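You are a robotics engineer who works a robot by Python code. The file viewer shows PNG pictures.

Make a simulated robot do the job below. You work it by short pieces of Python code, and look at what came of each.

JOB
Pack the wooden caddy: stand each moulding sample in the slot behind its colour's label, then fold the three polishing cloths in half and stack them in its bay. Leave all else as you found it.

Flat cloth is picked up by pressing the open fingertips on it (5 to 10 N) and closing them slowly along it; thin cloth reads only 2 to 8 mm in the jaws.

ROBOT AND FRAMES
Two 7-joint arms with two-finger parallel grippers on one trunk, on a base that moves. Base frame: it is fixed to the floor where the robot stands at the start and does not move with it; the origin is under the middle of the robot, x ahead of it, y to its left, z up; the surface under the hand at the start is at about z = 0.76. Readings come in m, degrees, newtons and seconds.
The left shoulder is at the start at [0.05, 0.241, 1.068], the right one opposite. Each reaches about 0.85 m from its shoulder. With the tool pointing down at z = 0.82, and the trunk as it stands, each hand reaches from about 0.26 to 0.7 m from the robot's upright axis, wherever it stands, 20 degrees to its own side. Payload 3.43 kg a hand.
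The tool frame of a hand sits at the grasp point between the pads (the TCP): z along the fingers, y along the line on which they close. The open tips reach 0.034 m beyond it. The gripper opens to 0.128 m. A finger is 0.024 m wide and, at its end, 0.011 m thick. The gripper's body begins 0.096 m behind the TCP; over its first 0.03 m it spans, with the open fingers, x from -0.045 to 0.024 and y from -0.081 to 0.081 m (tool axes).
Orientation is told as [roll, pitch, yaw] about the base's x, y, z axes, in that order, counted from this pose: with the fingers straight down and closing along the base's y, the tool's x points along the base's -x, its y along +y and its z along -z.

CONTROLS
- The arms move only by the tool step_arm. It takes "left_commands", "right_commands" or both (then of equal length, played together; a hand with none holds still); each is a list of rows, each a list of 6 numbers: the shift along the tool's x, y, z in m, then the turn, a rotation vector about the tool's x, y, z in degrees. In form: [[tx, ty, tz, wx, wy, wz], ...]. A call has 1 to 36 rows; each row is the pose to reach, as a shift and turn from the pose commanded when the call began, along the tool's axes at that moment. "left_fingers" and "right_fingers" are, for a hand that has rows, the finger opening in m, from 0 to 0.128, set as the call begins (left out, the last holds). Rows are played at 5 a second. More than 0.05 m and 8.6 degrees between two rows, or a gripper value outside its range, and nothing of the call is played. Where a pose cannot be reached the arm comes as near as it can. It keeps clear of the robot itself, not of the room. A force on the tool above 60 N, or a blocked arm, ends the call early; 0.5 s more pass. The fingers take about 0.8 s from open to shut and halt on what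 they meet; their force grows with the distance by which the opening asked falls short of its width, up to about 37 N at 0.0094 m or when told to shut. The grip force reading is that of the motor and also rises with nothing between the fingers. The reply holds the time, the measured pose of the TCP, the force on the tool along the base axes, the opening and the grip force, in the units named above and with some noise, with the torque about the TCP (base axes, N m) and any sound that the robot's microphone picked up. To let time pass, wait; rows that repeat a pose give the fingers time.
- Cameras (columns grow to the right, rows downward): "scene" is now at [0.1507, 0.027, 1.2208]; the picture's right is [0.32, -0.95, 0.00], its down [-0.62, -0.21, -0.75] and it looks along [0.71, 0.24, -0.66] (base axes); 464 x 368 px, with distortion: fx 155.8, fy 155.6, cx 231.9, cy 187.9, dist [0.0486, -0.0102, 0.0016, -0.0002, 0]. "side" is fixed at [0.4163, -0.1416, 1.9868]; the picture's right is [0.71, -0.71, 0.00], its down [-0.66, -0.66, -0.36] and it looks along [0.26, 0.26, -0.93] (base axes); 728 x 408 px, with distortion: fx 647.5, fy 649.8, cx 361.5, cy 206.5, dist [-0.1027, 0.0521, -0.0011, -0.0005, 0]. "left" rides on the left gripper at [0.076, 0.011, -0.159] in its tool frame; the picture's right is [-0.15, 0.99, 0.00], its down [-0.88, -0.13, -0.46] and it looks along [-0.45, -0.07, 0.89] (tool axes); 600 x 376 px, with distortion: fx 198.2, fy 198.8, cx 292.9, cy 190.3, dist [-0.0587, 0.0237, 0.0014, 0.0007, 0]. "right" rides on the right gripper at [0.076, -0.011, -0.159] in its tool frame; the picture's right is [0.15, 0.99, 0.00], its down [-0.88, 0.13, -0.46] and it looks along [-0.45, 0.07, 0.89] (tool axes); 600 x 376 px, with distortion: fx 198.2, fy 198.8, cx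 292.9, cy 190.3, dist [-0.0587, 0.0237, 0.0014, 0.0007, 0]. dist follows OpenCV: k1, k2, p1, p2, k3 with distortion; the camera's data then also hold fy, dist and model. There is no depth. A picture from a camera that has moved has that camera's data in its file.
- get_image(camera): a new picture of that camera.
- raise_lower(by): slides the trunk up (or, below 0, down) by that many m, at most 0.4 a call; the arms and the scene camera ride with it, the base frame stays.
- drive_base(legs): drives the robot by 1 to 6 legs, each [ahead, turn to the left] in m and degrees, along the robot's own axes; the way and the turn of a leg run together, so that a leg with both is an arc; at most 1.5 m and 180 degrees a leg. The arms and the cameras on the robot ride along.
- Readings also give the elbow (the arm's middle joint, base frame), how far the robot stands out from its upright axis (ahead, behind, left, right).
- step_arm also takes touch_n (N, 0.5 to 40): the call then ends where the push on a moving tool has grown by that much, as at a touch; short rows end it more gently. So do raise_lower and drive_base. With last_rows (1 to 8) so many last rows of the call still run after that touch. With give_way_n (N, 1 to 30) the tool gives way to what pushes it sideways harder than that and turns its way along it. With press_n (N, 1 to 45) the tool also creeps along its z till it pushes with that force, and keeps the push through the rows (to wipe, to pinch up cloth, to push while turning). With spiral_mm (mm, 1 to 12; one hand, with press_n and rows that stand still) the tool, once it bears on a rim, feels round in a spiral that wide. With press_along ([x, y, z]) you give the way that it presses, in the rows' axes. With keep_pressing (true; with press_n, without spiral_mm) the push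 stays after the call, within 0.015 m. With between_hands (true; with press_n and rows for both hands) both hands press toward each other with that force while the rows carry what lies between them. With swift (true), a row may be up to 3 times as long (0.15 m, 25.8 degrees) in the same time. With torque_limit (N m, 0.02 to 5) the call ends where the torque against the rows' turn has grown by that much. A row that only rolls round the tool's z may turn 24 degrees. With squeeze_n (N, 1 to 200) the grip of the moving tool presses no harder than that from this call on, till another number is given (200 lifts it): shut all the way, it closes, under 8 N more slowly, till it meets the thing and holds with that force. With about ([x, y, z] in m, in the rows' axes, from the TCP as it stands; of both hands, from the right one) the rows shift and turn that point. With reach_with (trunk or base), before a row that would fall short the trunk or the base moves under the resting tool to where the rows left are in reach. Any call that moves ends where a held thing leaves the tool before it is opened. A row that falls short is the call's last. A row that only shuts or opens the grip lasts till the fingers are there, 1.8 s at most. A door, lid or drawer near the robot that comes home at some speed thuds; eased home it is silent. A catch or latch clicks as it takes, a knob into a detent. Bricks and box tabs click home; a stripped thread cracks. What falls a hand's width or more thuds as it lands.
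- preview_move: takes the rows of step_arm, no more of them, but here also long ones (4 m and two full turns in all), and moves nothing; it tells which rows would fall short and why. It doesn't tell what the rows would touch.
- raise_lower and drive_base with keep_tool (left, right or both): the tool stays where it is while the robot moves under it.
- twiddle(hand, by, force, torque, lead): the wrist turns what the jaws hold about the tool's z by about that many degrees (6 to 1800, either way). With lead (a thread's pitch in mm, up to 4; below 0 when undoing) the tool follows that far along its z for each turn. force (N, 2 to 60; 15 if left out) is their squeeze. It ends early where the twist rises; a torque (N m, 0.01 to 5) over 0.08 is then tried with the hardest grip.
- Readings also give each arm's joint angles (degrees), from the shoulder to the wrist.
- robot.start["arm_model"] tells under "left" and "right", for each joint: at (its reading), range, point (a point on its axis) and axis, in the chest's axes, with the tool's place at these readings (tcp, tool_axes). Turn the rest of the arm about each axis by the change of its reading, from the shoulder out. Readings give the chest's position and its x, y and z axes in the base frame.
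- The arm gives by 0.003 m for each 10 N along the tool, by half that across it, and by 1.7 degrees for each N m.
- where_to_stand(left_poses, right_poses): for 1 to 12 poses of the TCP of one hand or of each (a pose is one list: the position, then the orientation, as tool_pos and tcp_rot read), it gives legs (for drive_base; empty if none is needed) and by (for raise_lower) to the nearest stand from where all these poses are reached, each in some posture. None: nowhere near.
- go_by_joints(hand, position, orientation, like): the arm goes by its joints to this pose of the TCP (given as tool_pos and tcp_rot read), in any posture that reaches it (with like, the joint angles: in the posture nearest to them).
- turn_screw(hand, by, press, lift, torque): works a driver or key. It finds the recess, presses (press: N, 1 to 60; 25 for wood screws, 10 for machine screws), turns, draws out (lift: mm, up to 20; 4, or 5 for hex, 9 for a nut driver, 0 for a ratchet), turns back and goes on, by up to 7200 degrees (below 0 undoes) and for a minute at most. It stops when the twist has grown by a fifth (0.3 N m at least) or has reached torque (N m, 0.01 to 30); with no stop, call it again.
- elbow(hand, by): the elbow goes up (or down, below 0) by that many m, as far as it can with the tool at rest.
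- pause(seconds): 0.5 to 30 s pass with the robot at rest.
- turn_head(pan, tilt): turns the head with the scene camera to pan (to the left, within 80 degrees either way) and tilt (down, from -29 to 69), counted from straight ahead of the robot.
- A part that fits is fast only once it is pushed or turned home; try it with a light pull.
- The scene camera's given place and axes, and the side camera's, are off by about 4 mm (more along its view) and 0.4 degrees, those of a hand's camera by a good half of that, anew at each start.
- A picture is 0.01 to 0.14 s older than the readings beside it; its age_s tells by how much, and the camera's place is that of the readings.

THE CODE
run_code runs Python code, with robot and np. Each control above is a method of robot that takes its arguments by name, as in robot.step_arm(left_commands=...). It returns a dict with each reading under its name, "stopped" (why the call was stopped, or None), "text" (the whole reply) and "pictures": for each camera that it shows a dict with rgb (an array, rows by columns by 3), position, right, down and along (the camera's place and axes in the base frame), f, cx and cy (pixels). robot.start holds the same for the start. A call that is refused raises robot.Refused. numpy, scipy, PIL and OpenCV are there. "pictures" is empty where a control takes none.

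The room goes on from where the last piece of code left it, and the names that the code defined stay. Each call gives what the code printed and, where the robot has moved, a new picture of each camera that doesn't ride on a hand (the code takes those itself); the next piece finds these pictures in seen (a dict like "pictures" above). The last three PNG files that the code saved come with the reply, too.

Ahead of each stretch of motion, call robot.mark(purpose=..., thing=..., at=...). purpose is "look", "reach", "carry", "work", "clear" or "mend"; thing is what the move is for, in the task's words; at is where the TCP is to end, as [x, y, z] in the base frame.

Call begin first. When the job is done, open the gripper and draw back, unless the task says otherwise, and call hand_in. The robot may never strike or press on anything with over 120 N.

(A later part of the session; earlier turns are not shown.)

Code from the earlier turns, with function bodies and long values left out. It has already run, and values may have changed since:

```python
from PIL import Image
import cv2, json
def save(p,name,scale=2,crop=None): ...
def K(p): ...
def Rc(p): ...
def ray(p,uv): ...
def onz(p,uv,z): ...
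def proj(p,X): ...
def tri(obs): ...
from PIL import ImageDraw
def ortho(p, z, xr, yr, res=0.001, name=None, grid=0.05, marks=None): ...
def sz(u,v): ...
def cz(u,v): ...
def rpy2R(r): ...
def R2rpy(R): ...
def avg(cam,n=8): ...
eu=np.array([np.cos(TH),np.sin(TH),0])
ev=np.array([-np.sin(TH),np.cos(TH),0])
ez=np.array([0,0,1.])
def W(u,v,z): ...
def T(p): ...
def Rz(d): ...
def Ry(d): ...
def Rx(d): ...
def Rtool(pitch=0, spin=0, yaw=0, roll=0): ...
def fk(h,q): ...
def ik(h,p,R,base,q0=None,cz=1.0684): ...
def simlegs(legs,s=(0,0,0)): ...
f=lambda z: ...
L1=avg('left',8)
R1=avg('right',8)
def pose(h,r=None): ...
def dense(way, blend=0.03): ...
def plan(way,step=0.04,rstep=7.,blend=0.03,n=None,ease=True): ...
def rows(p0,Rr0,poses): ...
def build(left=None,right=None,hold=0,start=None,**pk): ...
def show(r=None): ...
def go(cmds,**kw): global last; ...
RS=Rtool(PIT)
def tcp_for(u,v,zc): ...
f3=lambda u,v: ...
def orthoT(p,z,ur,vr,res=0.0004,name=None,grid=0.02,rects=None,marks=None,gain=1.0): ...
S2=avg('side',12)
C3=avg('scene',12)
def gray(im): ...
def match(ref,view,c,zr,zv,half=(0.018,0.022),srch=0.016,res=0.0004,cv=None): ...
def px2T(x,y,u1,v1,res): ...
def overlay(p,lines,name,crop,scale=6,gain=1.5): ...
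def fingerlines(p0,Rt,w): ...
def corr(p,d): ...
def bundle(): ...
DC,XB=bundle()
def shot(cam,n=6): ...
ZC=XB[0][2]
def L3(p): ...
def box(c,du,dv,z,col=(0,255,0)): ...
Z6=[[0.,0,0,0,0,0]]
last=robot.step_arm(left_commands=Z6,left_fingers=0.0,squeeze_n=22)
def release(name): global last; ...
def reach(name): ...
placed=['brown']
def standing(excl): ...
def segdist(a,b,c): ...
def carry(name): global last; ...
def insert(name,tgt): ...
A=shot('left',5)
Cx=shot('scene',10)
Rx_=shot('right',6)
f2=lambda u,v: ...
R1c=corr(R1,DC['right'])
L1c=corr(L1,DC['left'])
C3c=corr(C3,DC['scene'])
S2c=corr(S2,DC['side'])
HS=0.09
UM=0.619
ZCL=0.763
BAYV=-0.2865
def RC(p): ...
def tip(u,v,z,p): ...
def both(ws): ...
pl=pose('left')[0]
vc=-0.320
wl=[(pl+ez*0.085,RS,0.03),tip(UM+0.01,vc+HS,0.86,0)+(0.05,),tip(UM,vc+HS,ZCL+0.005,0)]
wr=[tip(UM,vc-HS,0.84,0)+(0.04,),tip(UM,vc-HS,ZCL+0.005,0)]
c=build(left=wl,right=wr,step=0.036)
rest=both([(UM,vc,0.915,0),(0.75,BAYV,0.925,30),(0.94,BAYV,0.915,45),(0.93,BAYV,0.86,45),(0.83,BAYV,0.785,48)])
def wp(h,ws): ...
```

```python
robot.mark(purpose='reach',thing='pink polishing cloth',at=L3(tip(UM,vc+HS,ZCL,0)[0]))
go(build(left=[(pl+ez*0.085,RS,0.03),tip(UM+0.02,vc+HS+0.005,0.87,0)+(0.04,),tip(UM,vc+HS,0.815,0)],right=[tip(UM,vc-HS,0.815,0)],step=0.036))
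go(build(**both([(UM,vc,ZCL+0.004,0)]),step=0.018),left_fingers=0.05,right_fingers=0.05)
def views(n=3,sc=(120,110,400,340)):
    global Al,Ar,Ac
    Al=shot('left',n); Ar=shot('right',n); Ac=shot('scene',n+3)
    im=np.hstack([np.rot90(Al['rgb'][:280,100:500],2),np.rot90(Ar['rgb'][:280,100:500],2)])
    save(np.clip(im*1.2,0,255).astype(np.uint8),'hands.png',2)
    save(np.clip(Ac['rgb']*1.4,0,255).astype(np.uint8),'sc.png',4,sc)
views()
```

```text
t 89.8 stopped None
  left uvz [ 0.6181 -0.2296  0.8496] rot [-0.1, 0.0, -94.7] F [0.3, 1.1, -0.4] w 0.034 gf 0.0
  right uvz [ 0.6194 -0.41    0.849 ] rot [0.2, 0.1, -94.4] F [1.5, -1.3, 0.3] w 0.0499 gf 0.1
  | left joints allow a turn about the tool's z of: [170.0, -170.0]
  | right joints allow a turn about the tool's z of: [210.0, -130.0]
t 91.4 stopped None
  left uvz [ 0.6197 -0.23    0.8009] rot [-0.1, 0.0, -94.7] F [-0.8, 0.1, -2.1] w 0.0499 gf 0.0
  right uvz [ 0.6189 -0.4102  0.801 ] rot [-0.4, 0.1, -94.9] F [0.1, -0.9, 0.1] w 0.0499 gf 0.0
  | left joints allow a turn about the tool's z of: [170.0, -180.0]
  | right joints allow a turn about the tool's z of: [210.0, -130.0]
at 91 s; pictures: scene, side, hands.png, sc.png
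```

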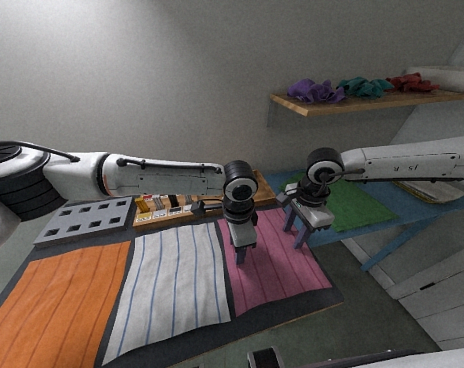

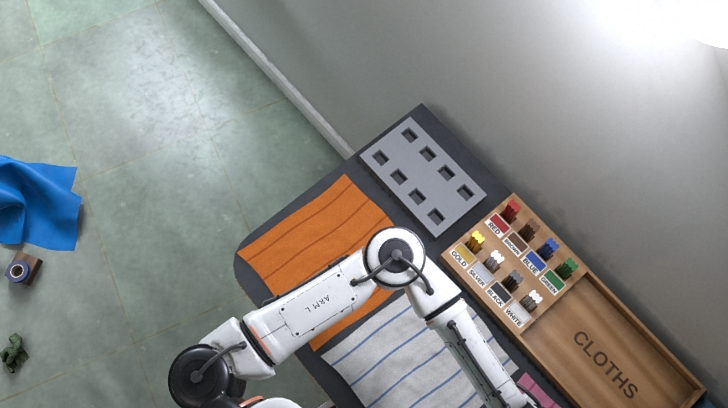

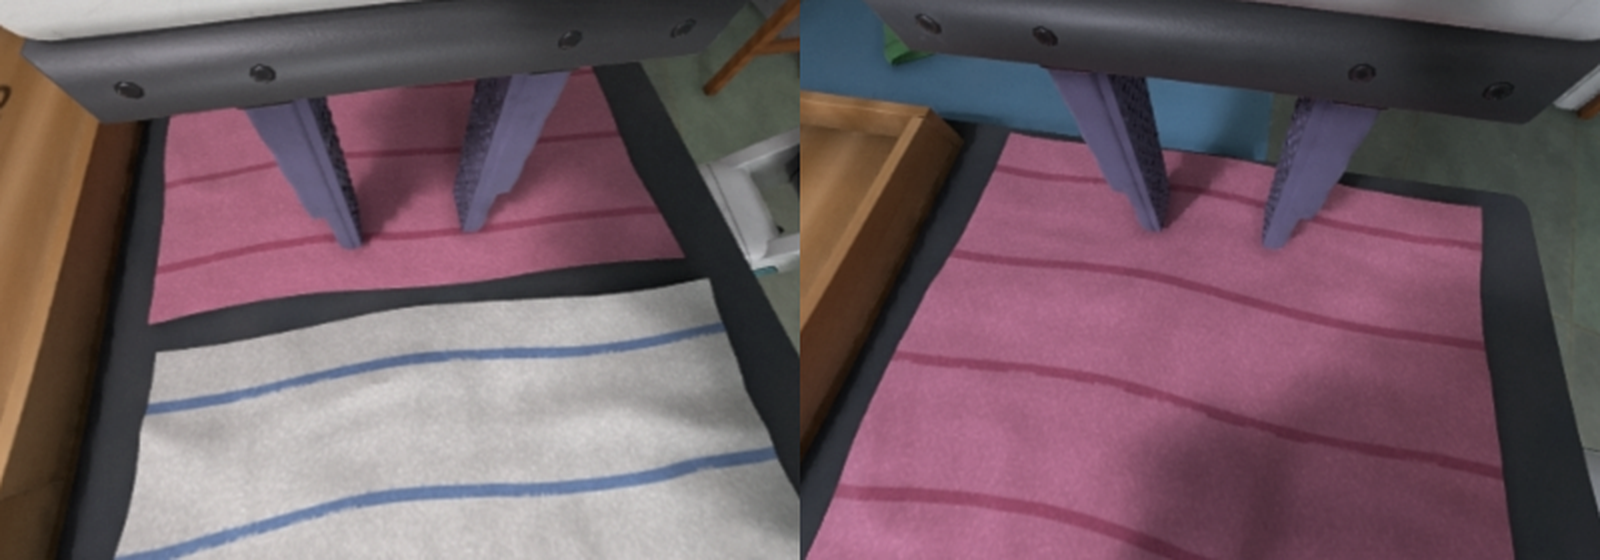

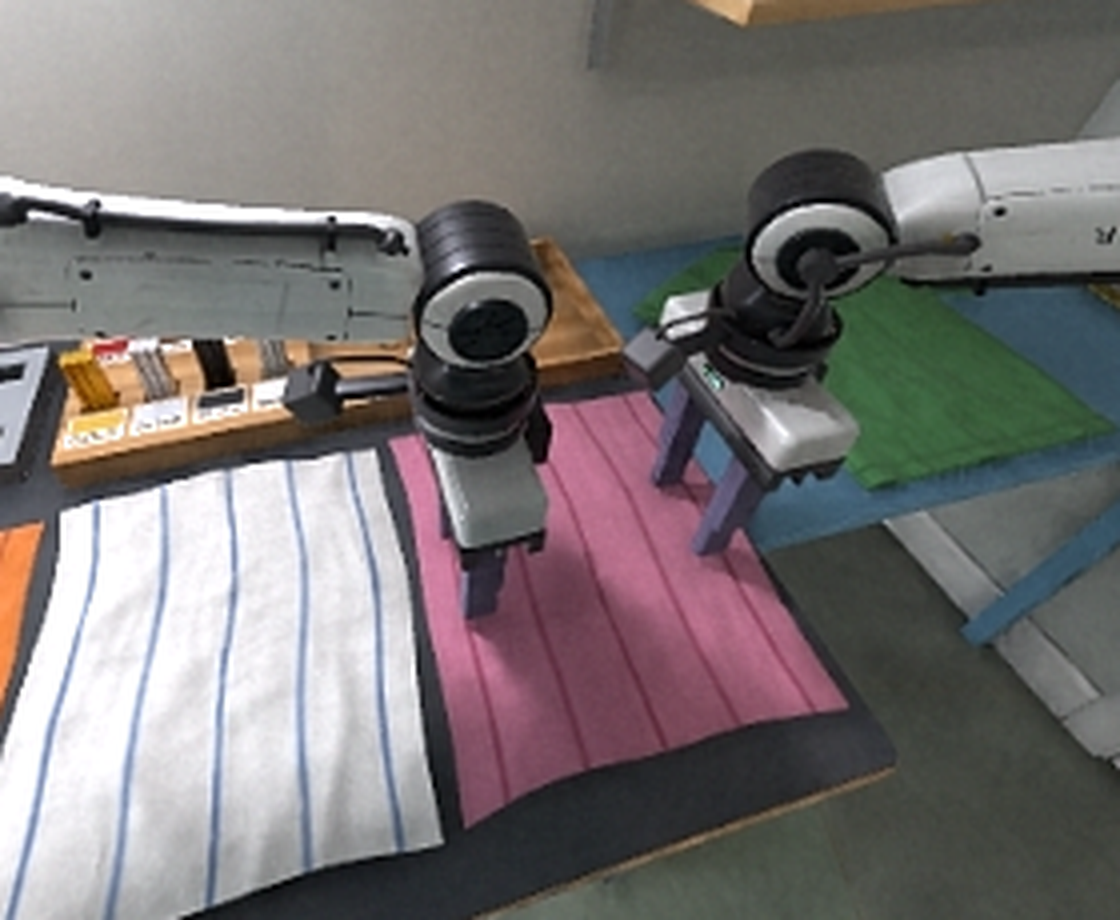

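```python
show()
orthoT(Al,ZCL,(0.46,0.78),(-0.40,-0.14),0.0005,'a.png',grid=0.02,marks=[(UM,vc+HS)],gain=1.2)
orthoT(Ar,ZCL,(0.46,0.78),(-0.48,-0.22),0.0005,'b.png',grid=0.02,marks=[(UM,vc-HS)],gain=1.2)
```

```text
t 91.4 stopped None
  left uvz [ 0.6197 -0.23    0.8009] rot [-0.1, 0.0, -94.7] F [-0.8, 0.1, -2.1] w 0.0499 gf 0.0
  right uvz [ 0.6189 -0.4102  0.801 ] rot [-0.4, 0.1, -94.9] F [0.1, -0.9, 0.1] w 0.0499 gf 0.0
  | left joints allow a turn about the tool's z of: [170.0, -180.0]
  | right joints allow a turn about the tool's z of: [210.0, -130.0]
at 91 s; pictures: a.png, b.png
```

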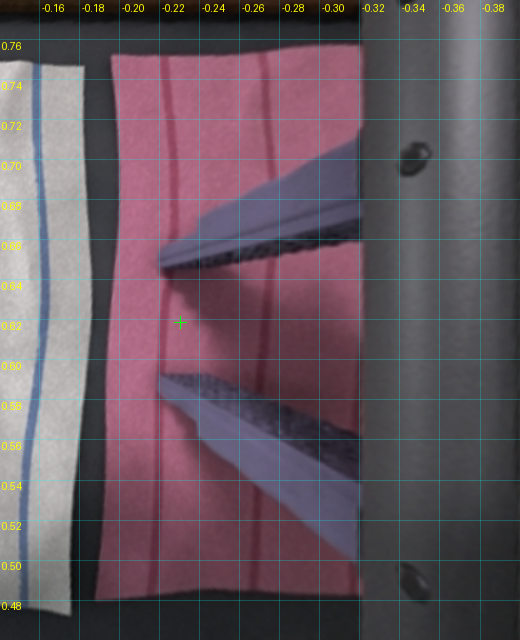

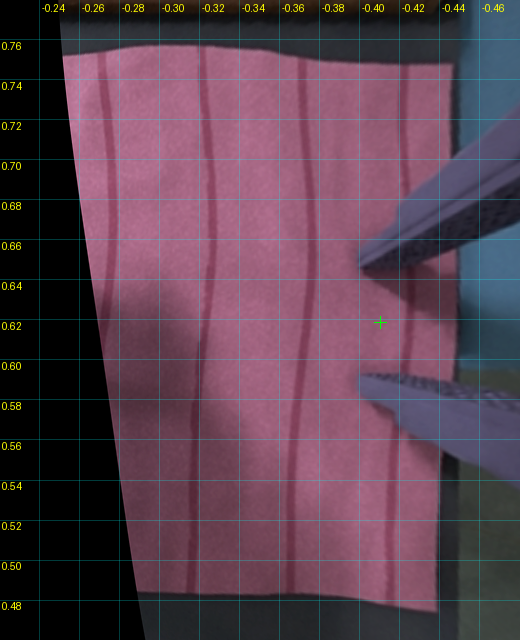

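```python
robot.mark(purpose='work',thing='pink polishing cloth',at=L3(tip(0.618,vc+HS,ZCL,0)[0]))
def press(du=(0,0),n=6):
    global last
    c={}
    for h,d in zip(('left','right'),du):
        R=pose(h)[1]; c[h+'_commands']=[[float(x) for x in R.T@(eu*d)]+[0,0,0]]*n
    go(c,press_n=7)
def pinch():
    go(dict(left_commands=Z6*8,right_commands=Z6*8),press_n=7,left_fingers=0.0,right_fingers=0.0,squeeze_n=20)
press((-0.0015,-0.005)); pinch(); views()
```

```text
t 92.7 stopped None
  left uvz [ 0.6181 -0.2303  0.7955] rot [-0.1, 0.0, -94.7] F [-1.0, 2.5, 8.9] w 0.0499 gf 0.0
  right uvz [ 0.6135 -0.4094  0.7953] rot [-0.2, 0.0, -95.0] F [0.0, -2.4, 6.4] w 0.0499 gf 0.0
  | left joints allow a turn about the tool's z of: [170.0, -160.0]
  | right joints allow a turn about the tool's z of: [200.0, -130.0]
t 96.9 stopped None
  left uvz [ 0.6175 -0.2307  0.7955] rot [0.2, -0.3, -94.8] F [0.0, 0.5, 7.2] w 0.0022 gf 18.8
  right uvz [ 0.6133 -0.4094  0.7953] rot [-0.1, 0.1, -94.7] F [0.4, -0.6, 6.8] w 0.0022 gf 18.9
  | left joints allow a turn about the tool's z of: [170.0, -160.0]
  | right joints allow a turn about the tool's z of: [200.0, -130.0]
at 97 s; pictures: scene, side, hands.png, sc.png
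```

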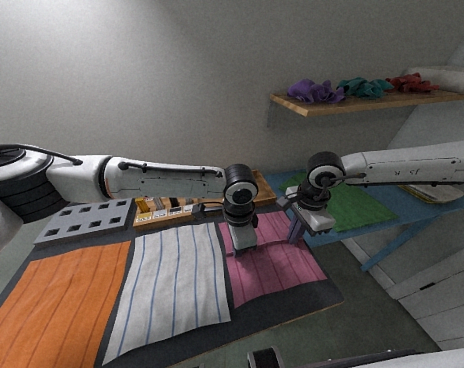

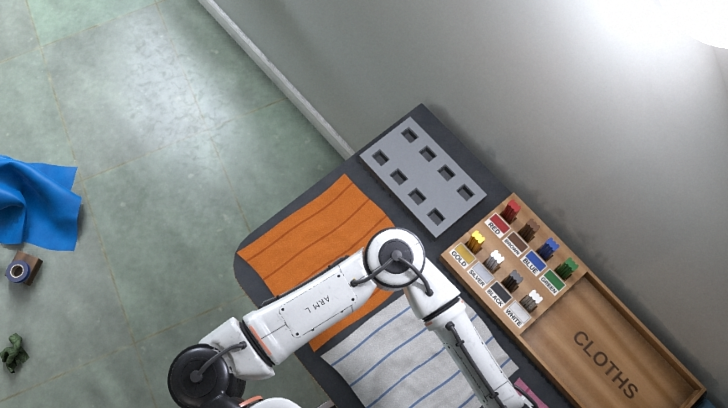

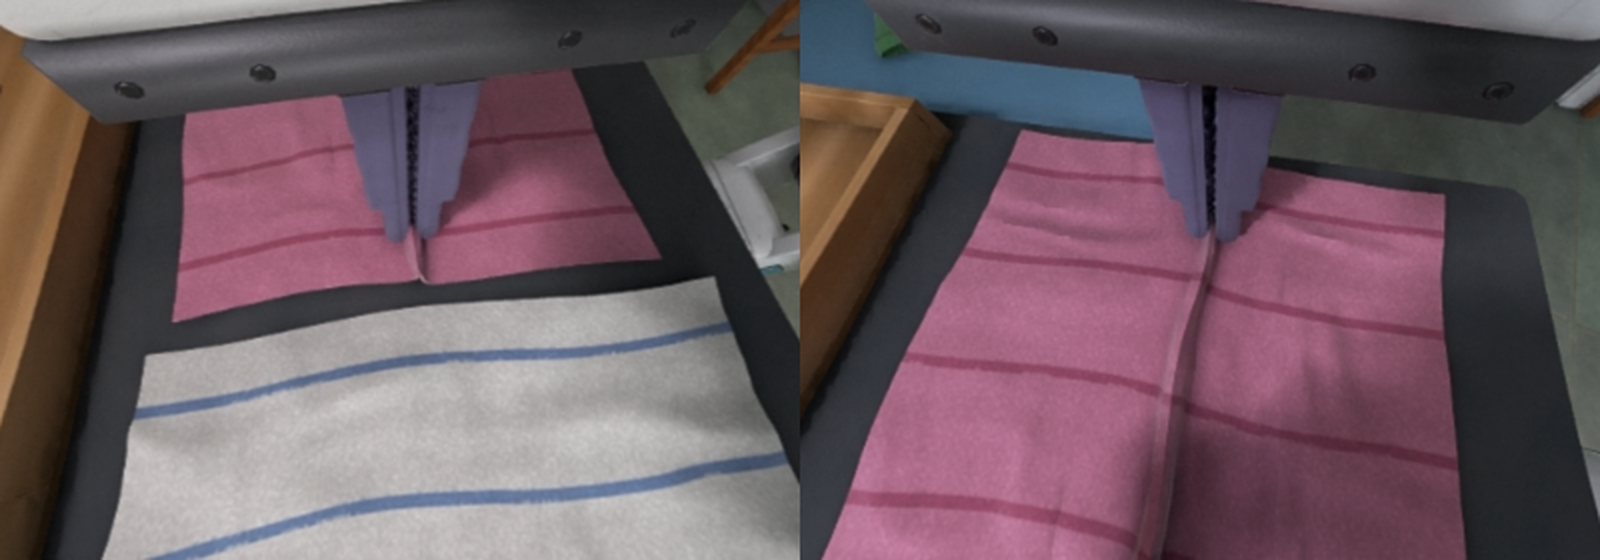

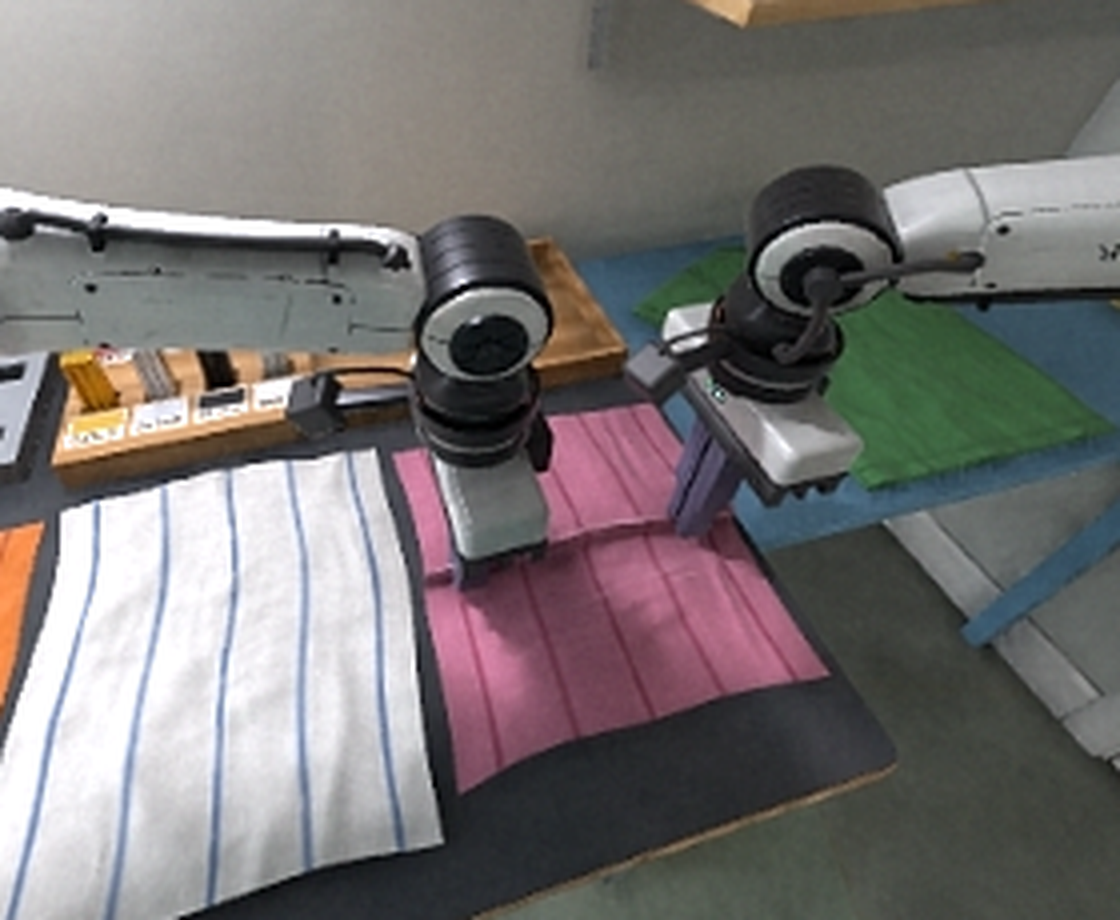

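```python
orthoT(Ar,ZCL,(0.46,0.78),(-0.48,-0.22),0.0005,'b.png',grid=0.02,gain=1.2)
robot.mark(purpose='work',thing='pink polishing cloth',at=L3(tip(0.63,vc+HS,0.925,0)[0]))
go(build(**both([(0.616,vc,0.87,0,0.04),(0.635,vc+0.005,0.925,5)]),step=0.022))
views()
```

```text
t 99.2 stopped None
  left uvz [ 0.6331 -0.2253  0.9567] rot [4.5, 0.4, -94.5] F [-0.8, 0.3, -1.7] w 0.0022 gf 19.2
  right uvz [ 0.6326 -0.4047  0.9563] rot [4.9, -0.2, -94.7] F [0.3, 1.5, 0.5] w 0.0022 gf 19.2
  | left joints allow a turn about the tool's z of: [170.0, -200.0]
  | right joints allow a turn about the tool's z of: [220.0, -130.0]
at 100 s; pictures: scene, side, b.png, hands.png, sc.png
```

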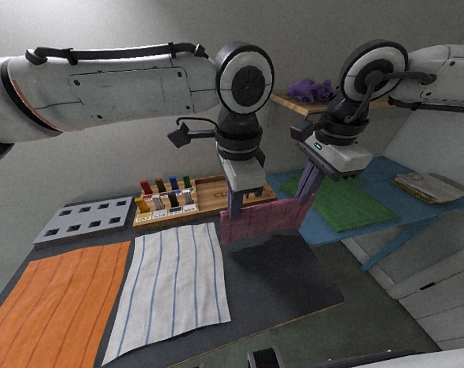

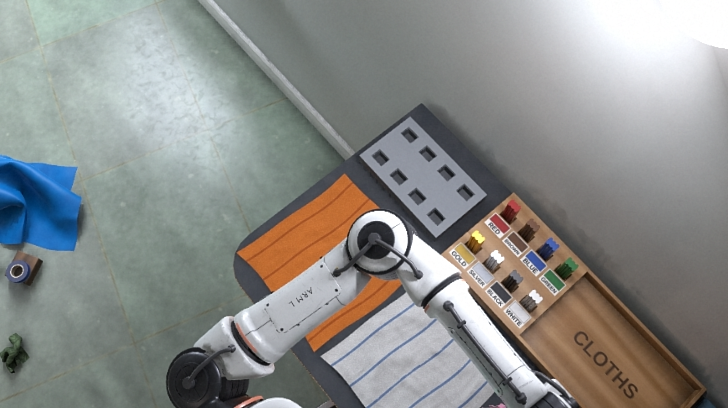

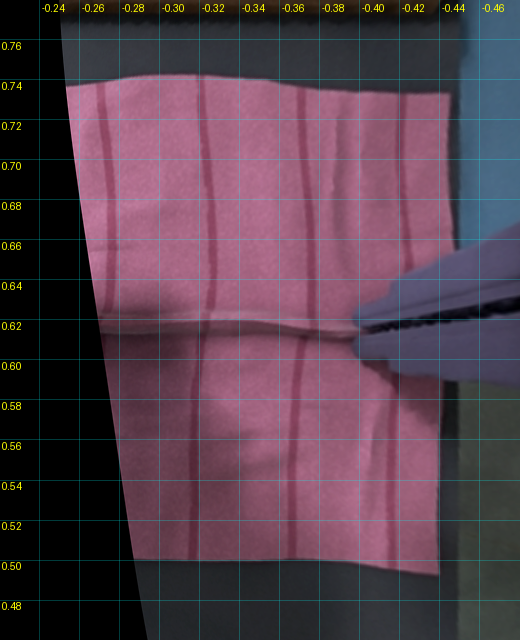

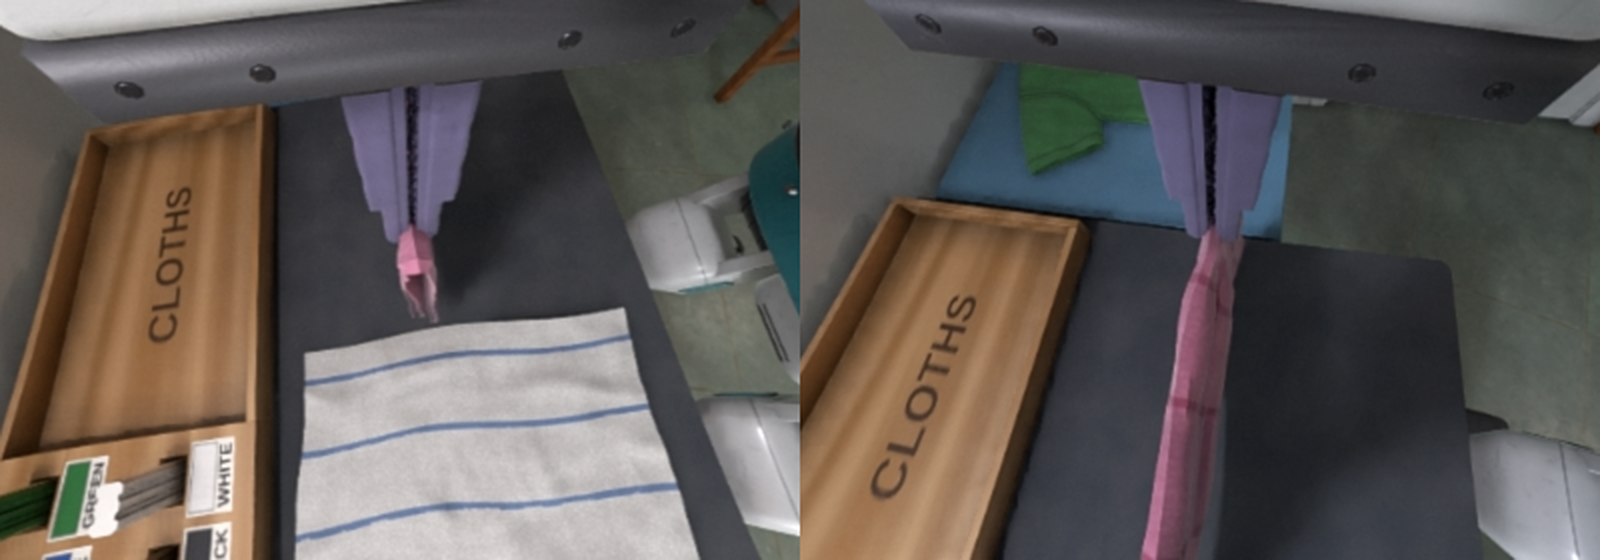

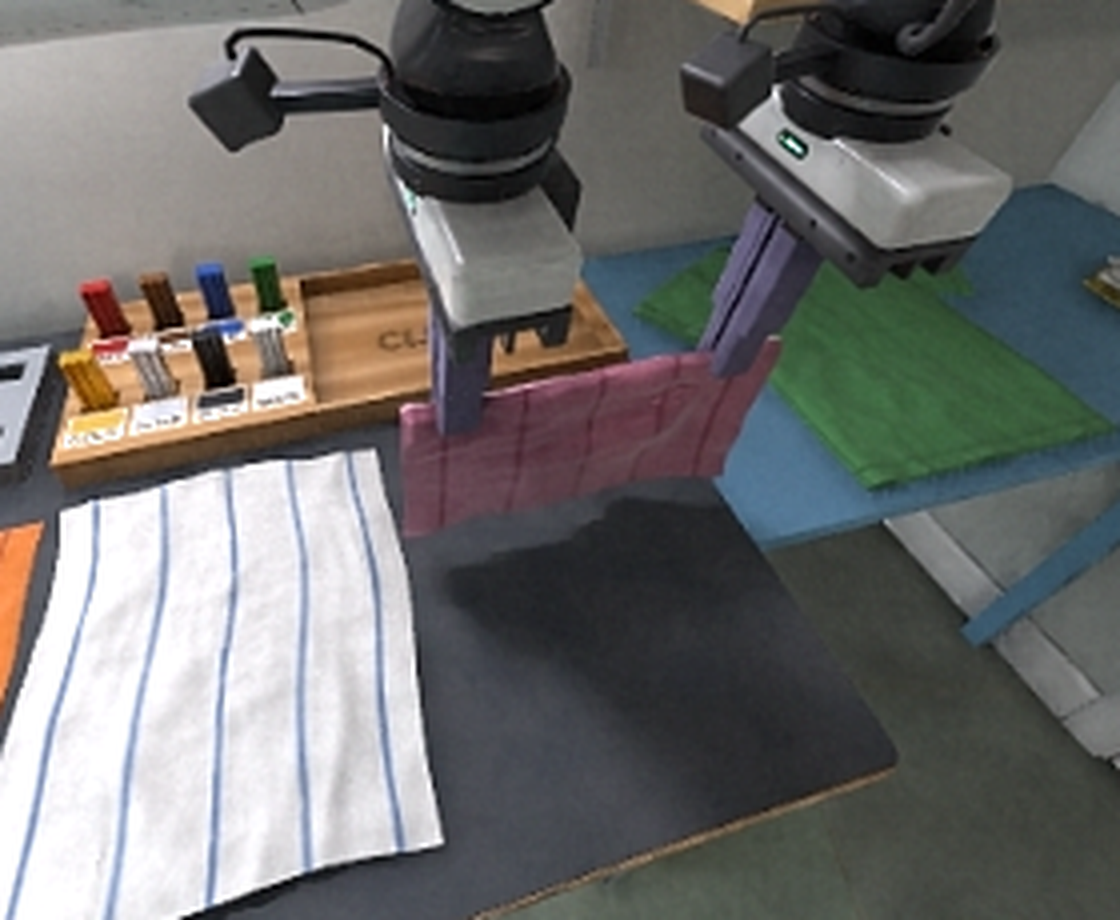

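```python
def orthoV(p,u,vr,zr,res=0.0004,name='a.png',grid=0.02,gain=1.5):
    zs=np.arange(zr[1],zr[0],-res); vs=np.arange(vr[1],vr[0],-res)
    V,Z=np.meshgrid(vs,zs); P=u*eu+V.ravel()[:,None]*ev+Z.ravel()[:,None]*ez
    uv=proj(p,P).astype(np.float32)
    im=cv2.remap(p['rgb'],uv[:,0].reshape(V.shape),uv[:,1].reshape(V.shape),cv2.INTER_CUBIC)
    I=Image.fromarray(np.clip(im*gain,0,255).astype(np.uint8)); D=ImageDraw.Draw(I,'RGBA')
    for x in np.arange(np.ceil(zr[0]/grid)*grid,zr[1],grid):
        v=(zr[1]-x)/res; D.line([(0,v),(I.width,v)],fill=(0,255,255,60)); D.text((2,v),f'{x:.2f}',fill=(255,255,0,255))
    for y in np.arange(np.ceil(vr[0]/grid)*grid,vr[1],grid):
        uu=(vr[1]-y)/res; D.line([(uu,0),(uu,I.height)],fill=(0,255,255,60)); D.text((uu+2,2),f'{y:.2f}',fill=(255,255,0,255))
    I.save(name)
Ac=shot('scene',10); orthoV(Ac,0.630,(-0.48,-0.15),(0.75,0.97))
Al=shot('left',6); save(np.rot90(Al['rgb'][80:200,240:350],2).copy(),'b.png',8)
```

```text
at 101 s; pictures: a.png, b.png
```

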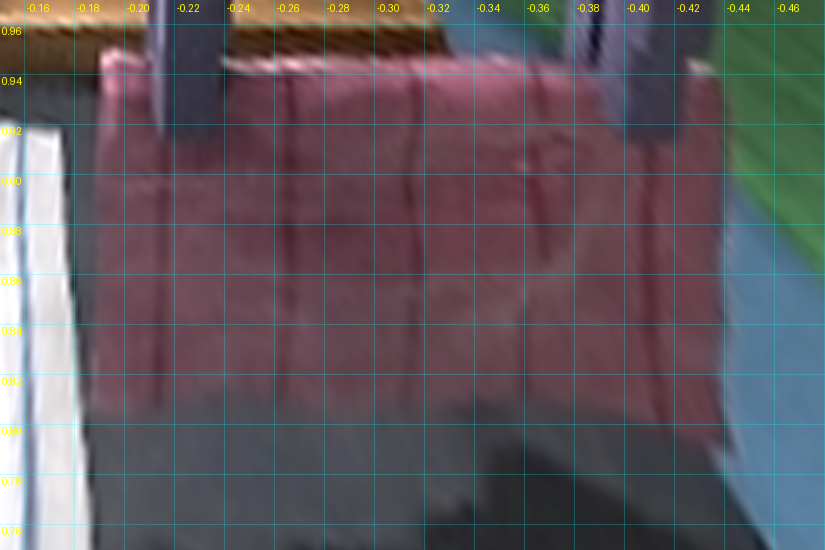

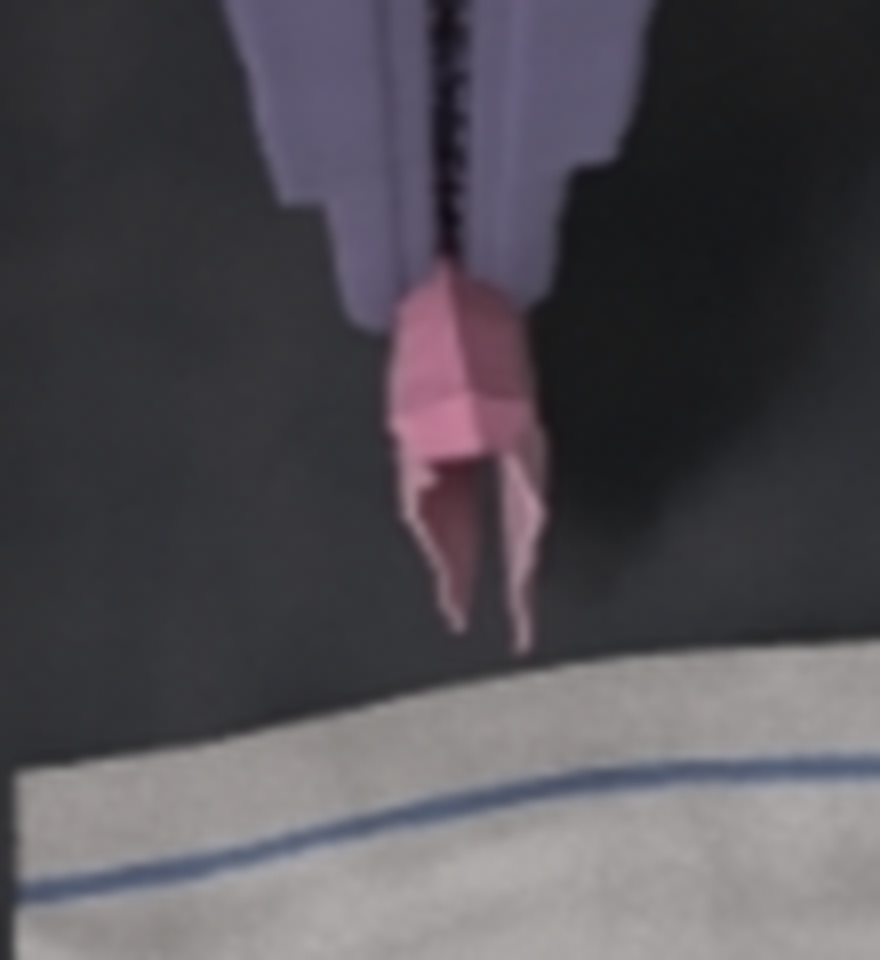

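```python
robot.mark(purpose='carry',thing='pink polishing cloth',at=L3(tip(0.833,BAYV+HS,0.788,45)[0]))
c=build(**both([(0.76,BAYV,0.938,25,0.06),(0.90,BAYV,0.935,41,0.04),(0.943,BAYV,0.915,45)]),step=0.026)
print(robot.preview_move(**c)['text']); go(c); print(last['right_elbow'],last['left_elbow'])
views(sc=(150,80,360,260))
```

```text
every row is in reach
t 103.6 stopped None
  left uvz [ 0.9198 -0.1959  0.9399] rot [45.1, -0.1, -94.7] F [-0.9, 3.6, -3.2] w 0.0022 gf 19.4
  right uvz [ 0.9187 -0.3763  0.9384] rot [44.9, 0.1, -94.5] F [-1.4, -0.3, 1.1] w 0.0022 gf 19.1
  | left joints allow a turn about the tool's z of: [160.0, -220.0]
  | right joints allow a turn about the tool's z of: [240.0, -140.0]
[0.47, -0.599, 1.147] [0.631, 0.025, 1.14]
at 104 s; pictures: scene, side, hands.png, sc.png
```

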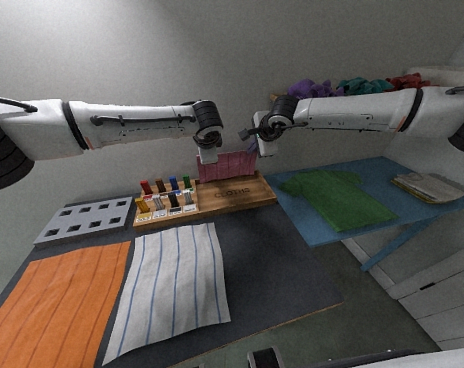

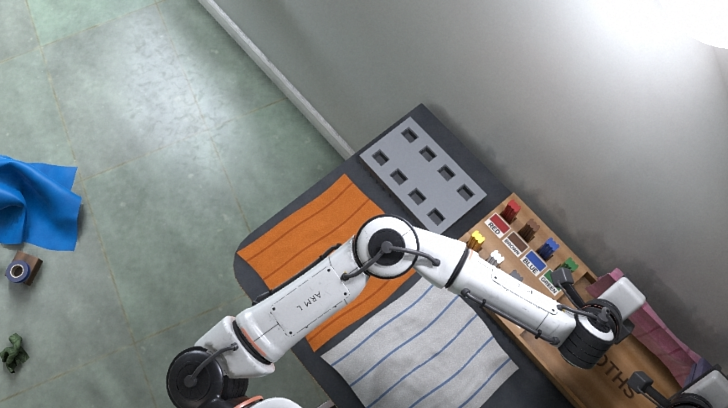

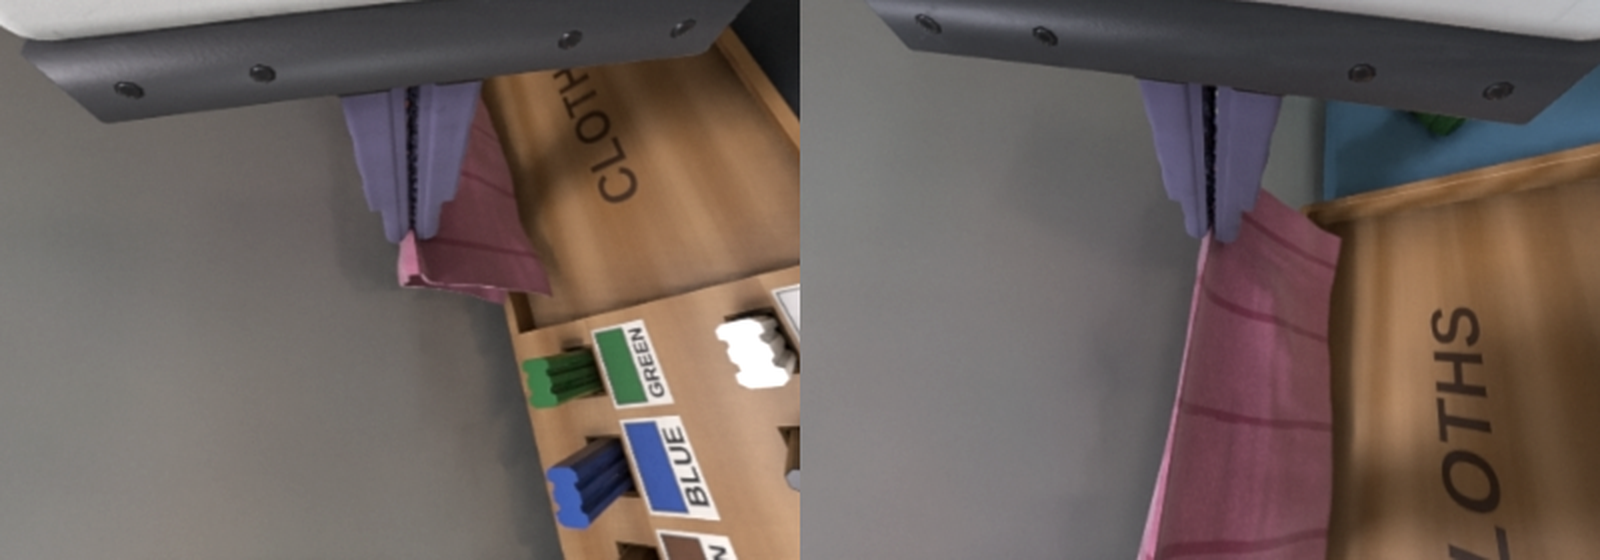

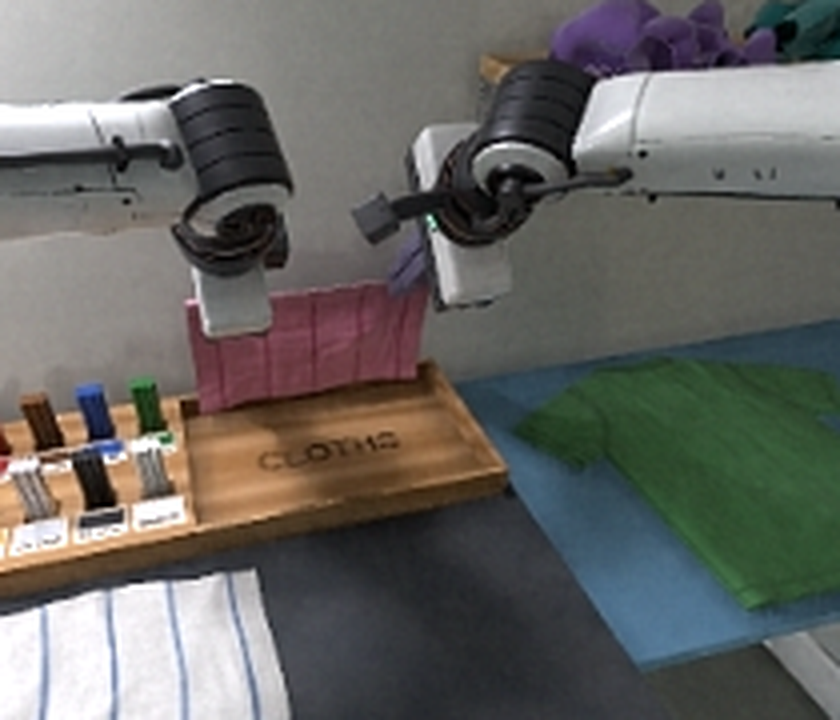

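```python
def hp(x,y): return (499.25-(x%800)/2,279.25-y/2)
def onv(p,uv,v): d=ray(p,uv); o=np.array(p['position']); return T(o+d*(v-o@ev)/(d@ev))
for n,xy in dict(near=(552,294),far=(503,302)).items(): print(n,onv(Al,hp(*xy),-0.161),T(onz(Al,hp(*xy),0.797)))
print('right near',onv(Ar,hp(1341,238),-0.412),T(onz(Ar,hp(1341,238),0.797)), 'mid',T(onz(Ar,hp(1333,430),0.797)))
scz=lambda x,y:(150+(x+.5)/4-.5,80+(y+.5)/4-.5)
print(*[ (T(a),b) for a,b in [tri([(Al,hp(552,294)),(Ac,scz(201,414))]),tri([(Ar,hp(1341,238)),(Ac,scz(417,379))])]])
Sx=shot('side',6); save(Sx,'a.png',6,(560,240,728,408))
```

```text
near [ 0.947  -0.161   0.7677] [ 0.9335 -0.1567  0.797 ]
far [ 0.9732 -0.161   0.7958] [ 0.9725 -0.1608  0.797 ]
right near [ 0.9467 -0.412   0.7777] [ 0.9361 -0.4039  0.797 ] mid [ 0.9389 -0.2832  0.797 ]
(array([ 0.9349, -0.1583,  0.7948]), [0.001239955437115846, 0.0012399554371158668]) (array([ 0.9395, -0.4066,  0.7908]), [6.559217758236397e-05, 6.559217758232343e-05])
at 105 s; pictures: a.png
```

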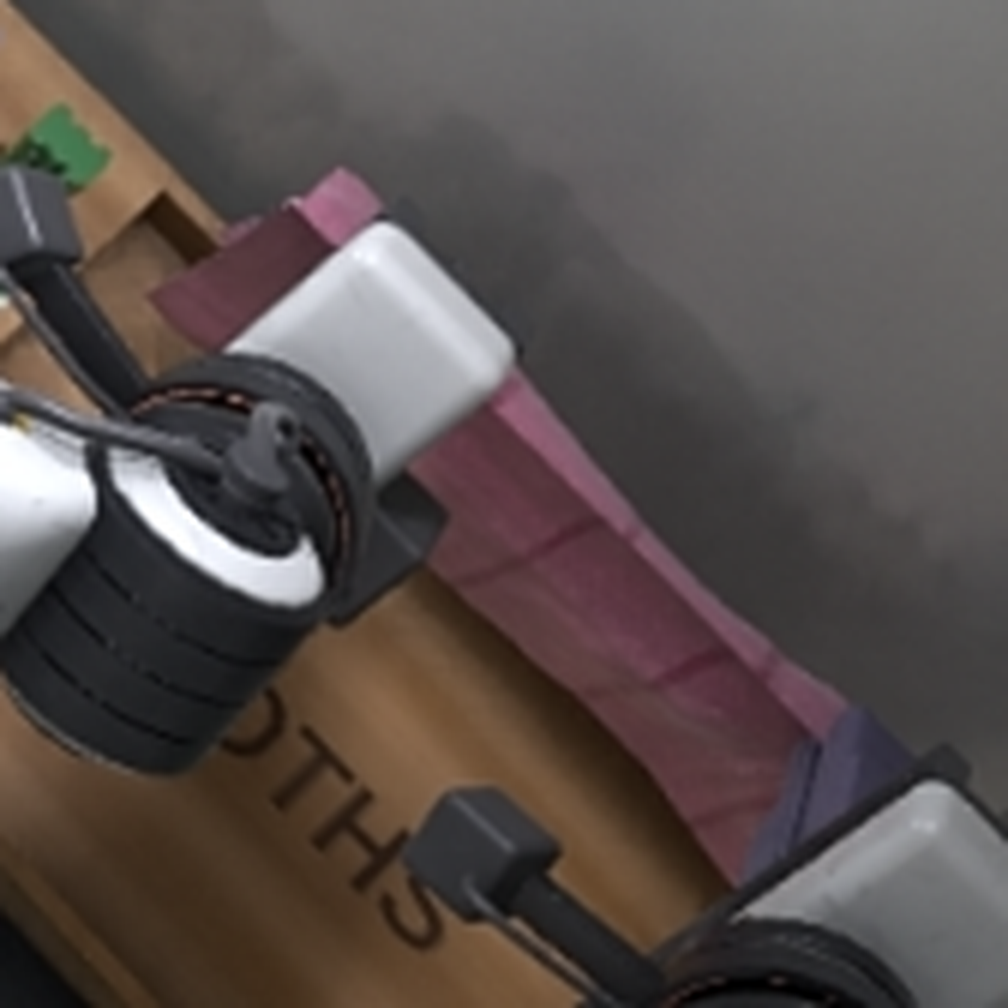

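```python
go(build(**both([(0.943,BAYV,0.889,45,0.012),(0.912,BAYV,0.868,45,0.02),(0.865,BAYV,0.826,45,0.02),(0.826,BAYV,0.792,45)]),step=0.013))
views(sc=(150,100,330,250))
```

```text
t 108.1 stopped None
  left uvz [ 0.8014 -0.1974  0.8155] rot [45.3, -0.1, -94.6] F [-1.5, 2.7, -1.6] w 0.0022 gf 19.5
  right uvz [ 0.8022 -0.3771  0.8167] rot [44.9, 0.0, -94.6] F [1.1, -2.3, 1.0] w 0.0022 gf 19.4
  | left joints allow a turn about the tool's z of: [180.0, -220.0]
  | right joints allow a turn about the tool's z of: [230.0, -190.0]
at 108 s; pictures: scene, side, hands.png, sc.png
```

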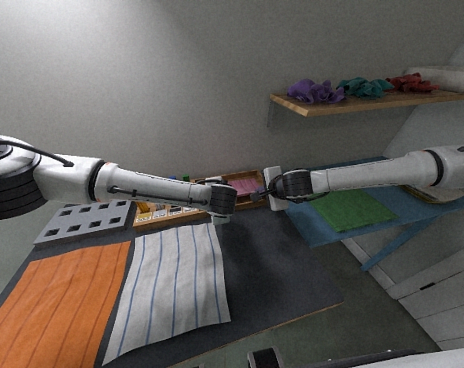

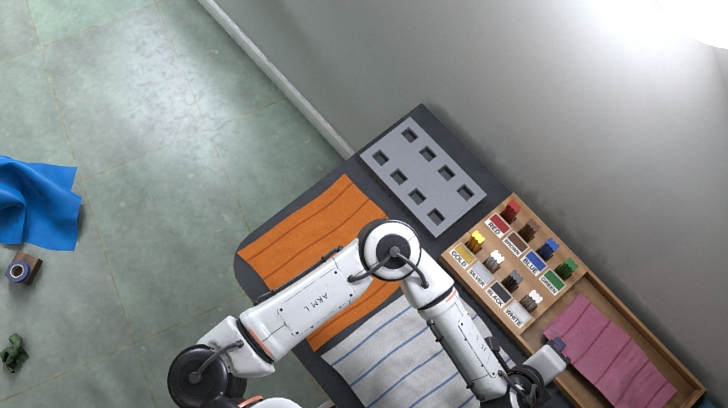

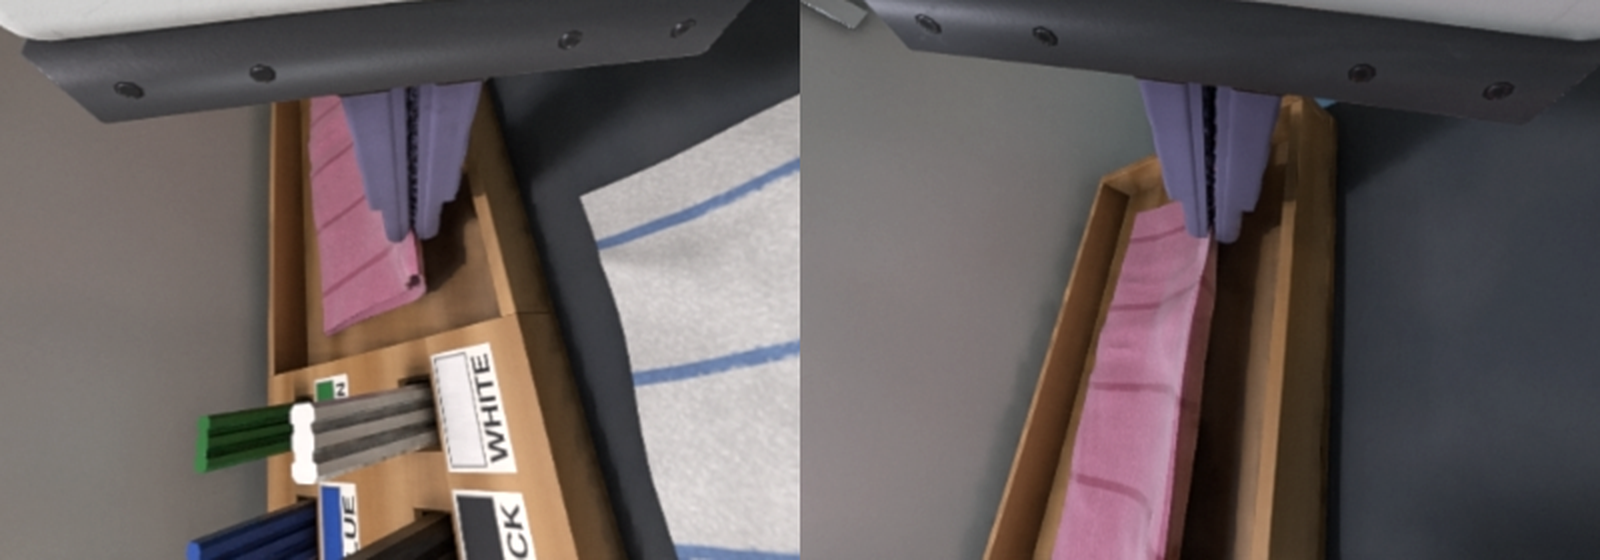

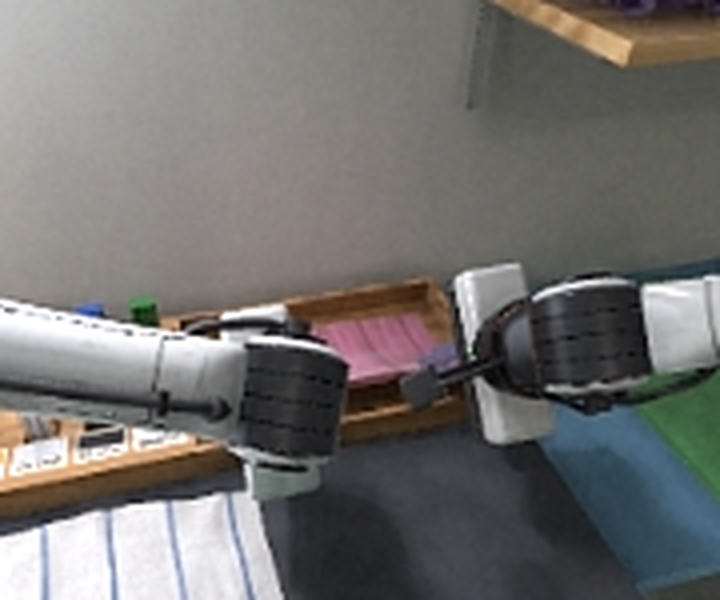

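```python
def orthoU(p,v,ur,zr,res=0.00025,name='a.png',grid=0.01,gain=1.3):
    zs=np.arange(zr[1],zr[0],-res); us=np.arange(ur[1],ur[0],-res)
    U,Z=np.meshgrid(us,zs); P=v*ev+U.ravel()[:,None]*eu+Z.ravel()[:,None]*ez
    uv=proj(p,P).astype(np.float32)
    im=cv2.remap(p['rgb'],uv[:,0].reshape(U.shape),uv[:,1].reshape(U.shape),cv2.INTER_CUBIC)
    I=Image.fromarray(np.clip(im*gain,0,255).astype(np.uint8)); D=ImageDraw.Draw(I,'RGBA')
    for x in np.arange(np.ceil(zr[0]/grid)*grid,zr[1],grid):
        y=(zr[1]-x)/res; D.line([(0,y),(I.width,y)],fill=(0,255,255,50)); D.text((2,y),f'{x:.2f}',fill=(255,255,0,255))
    for y in np.arange(np.ceil(ur[0]/grid)*grid,ur[1],grid):
        uu=(ur[1]-y)/res; D.line([(uu,0),(uu,I.height)],fill=(0,255,255,50)); D.text((uu+2,2),f'{y:.2f}',fill=(255,255,0,255))
    I.save(name)
Al=shot('left',8); Sx=shot('side',8)
orthoU(Al,-0.161,(0.76,0.99),(0.73,0.85))
orthoT(Sx,0.769,(0.76,1.0),(-0.46,-0.11),0.0004,'b.png')
```

```text
at 108 s; pictures: a.png, b.png
```

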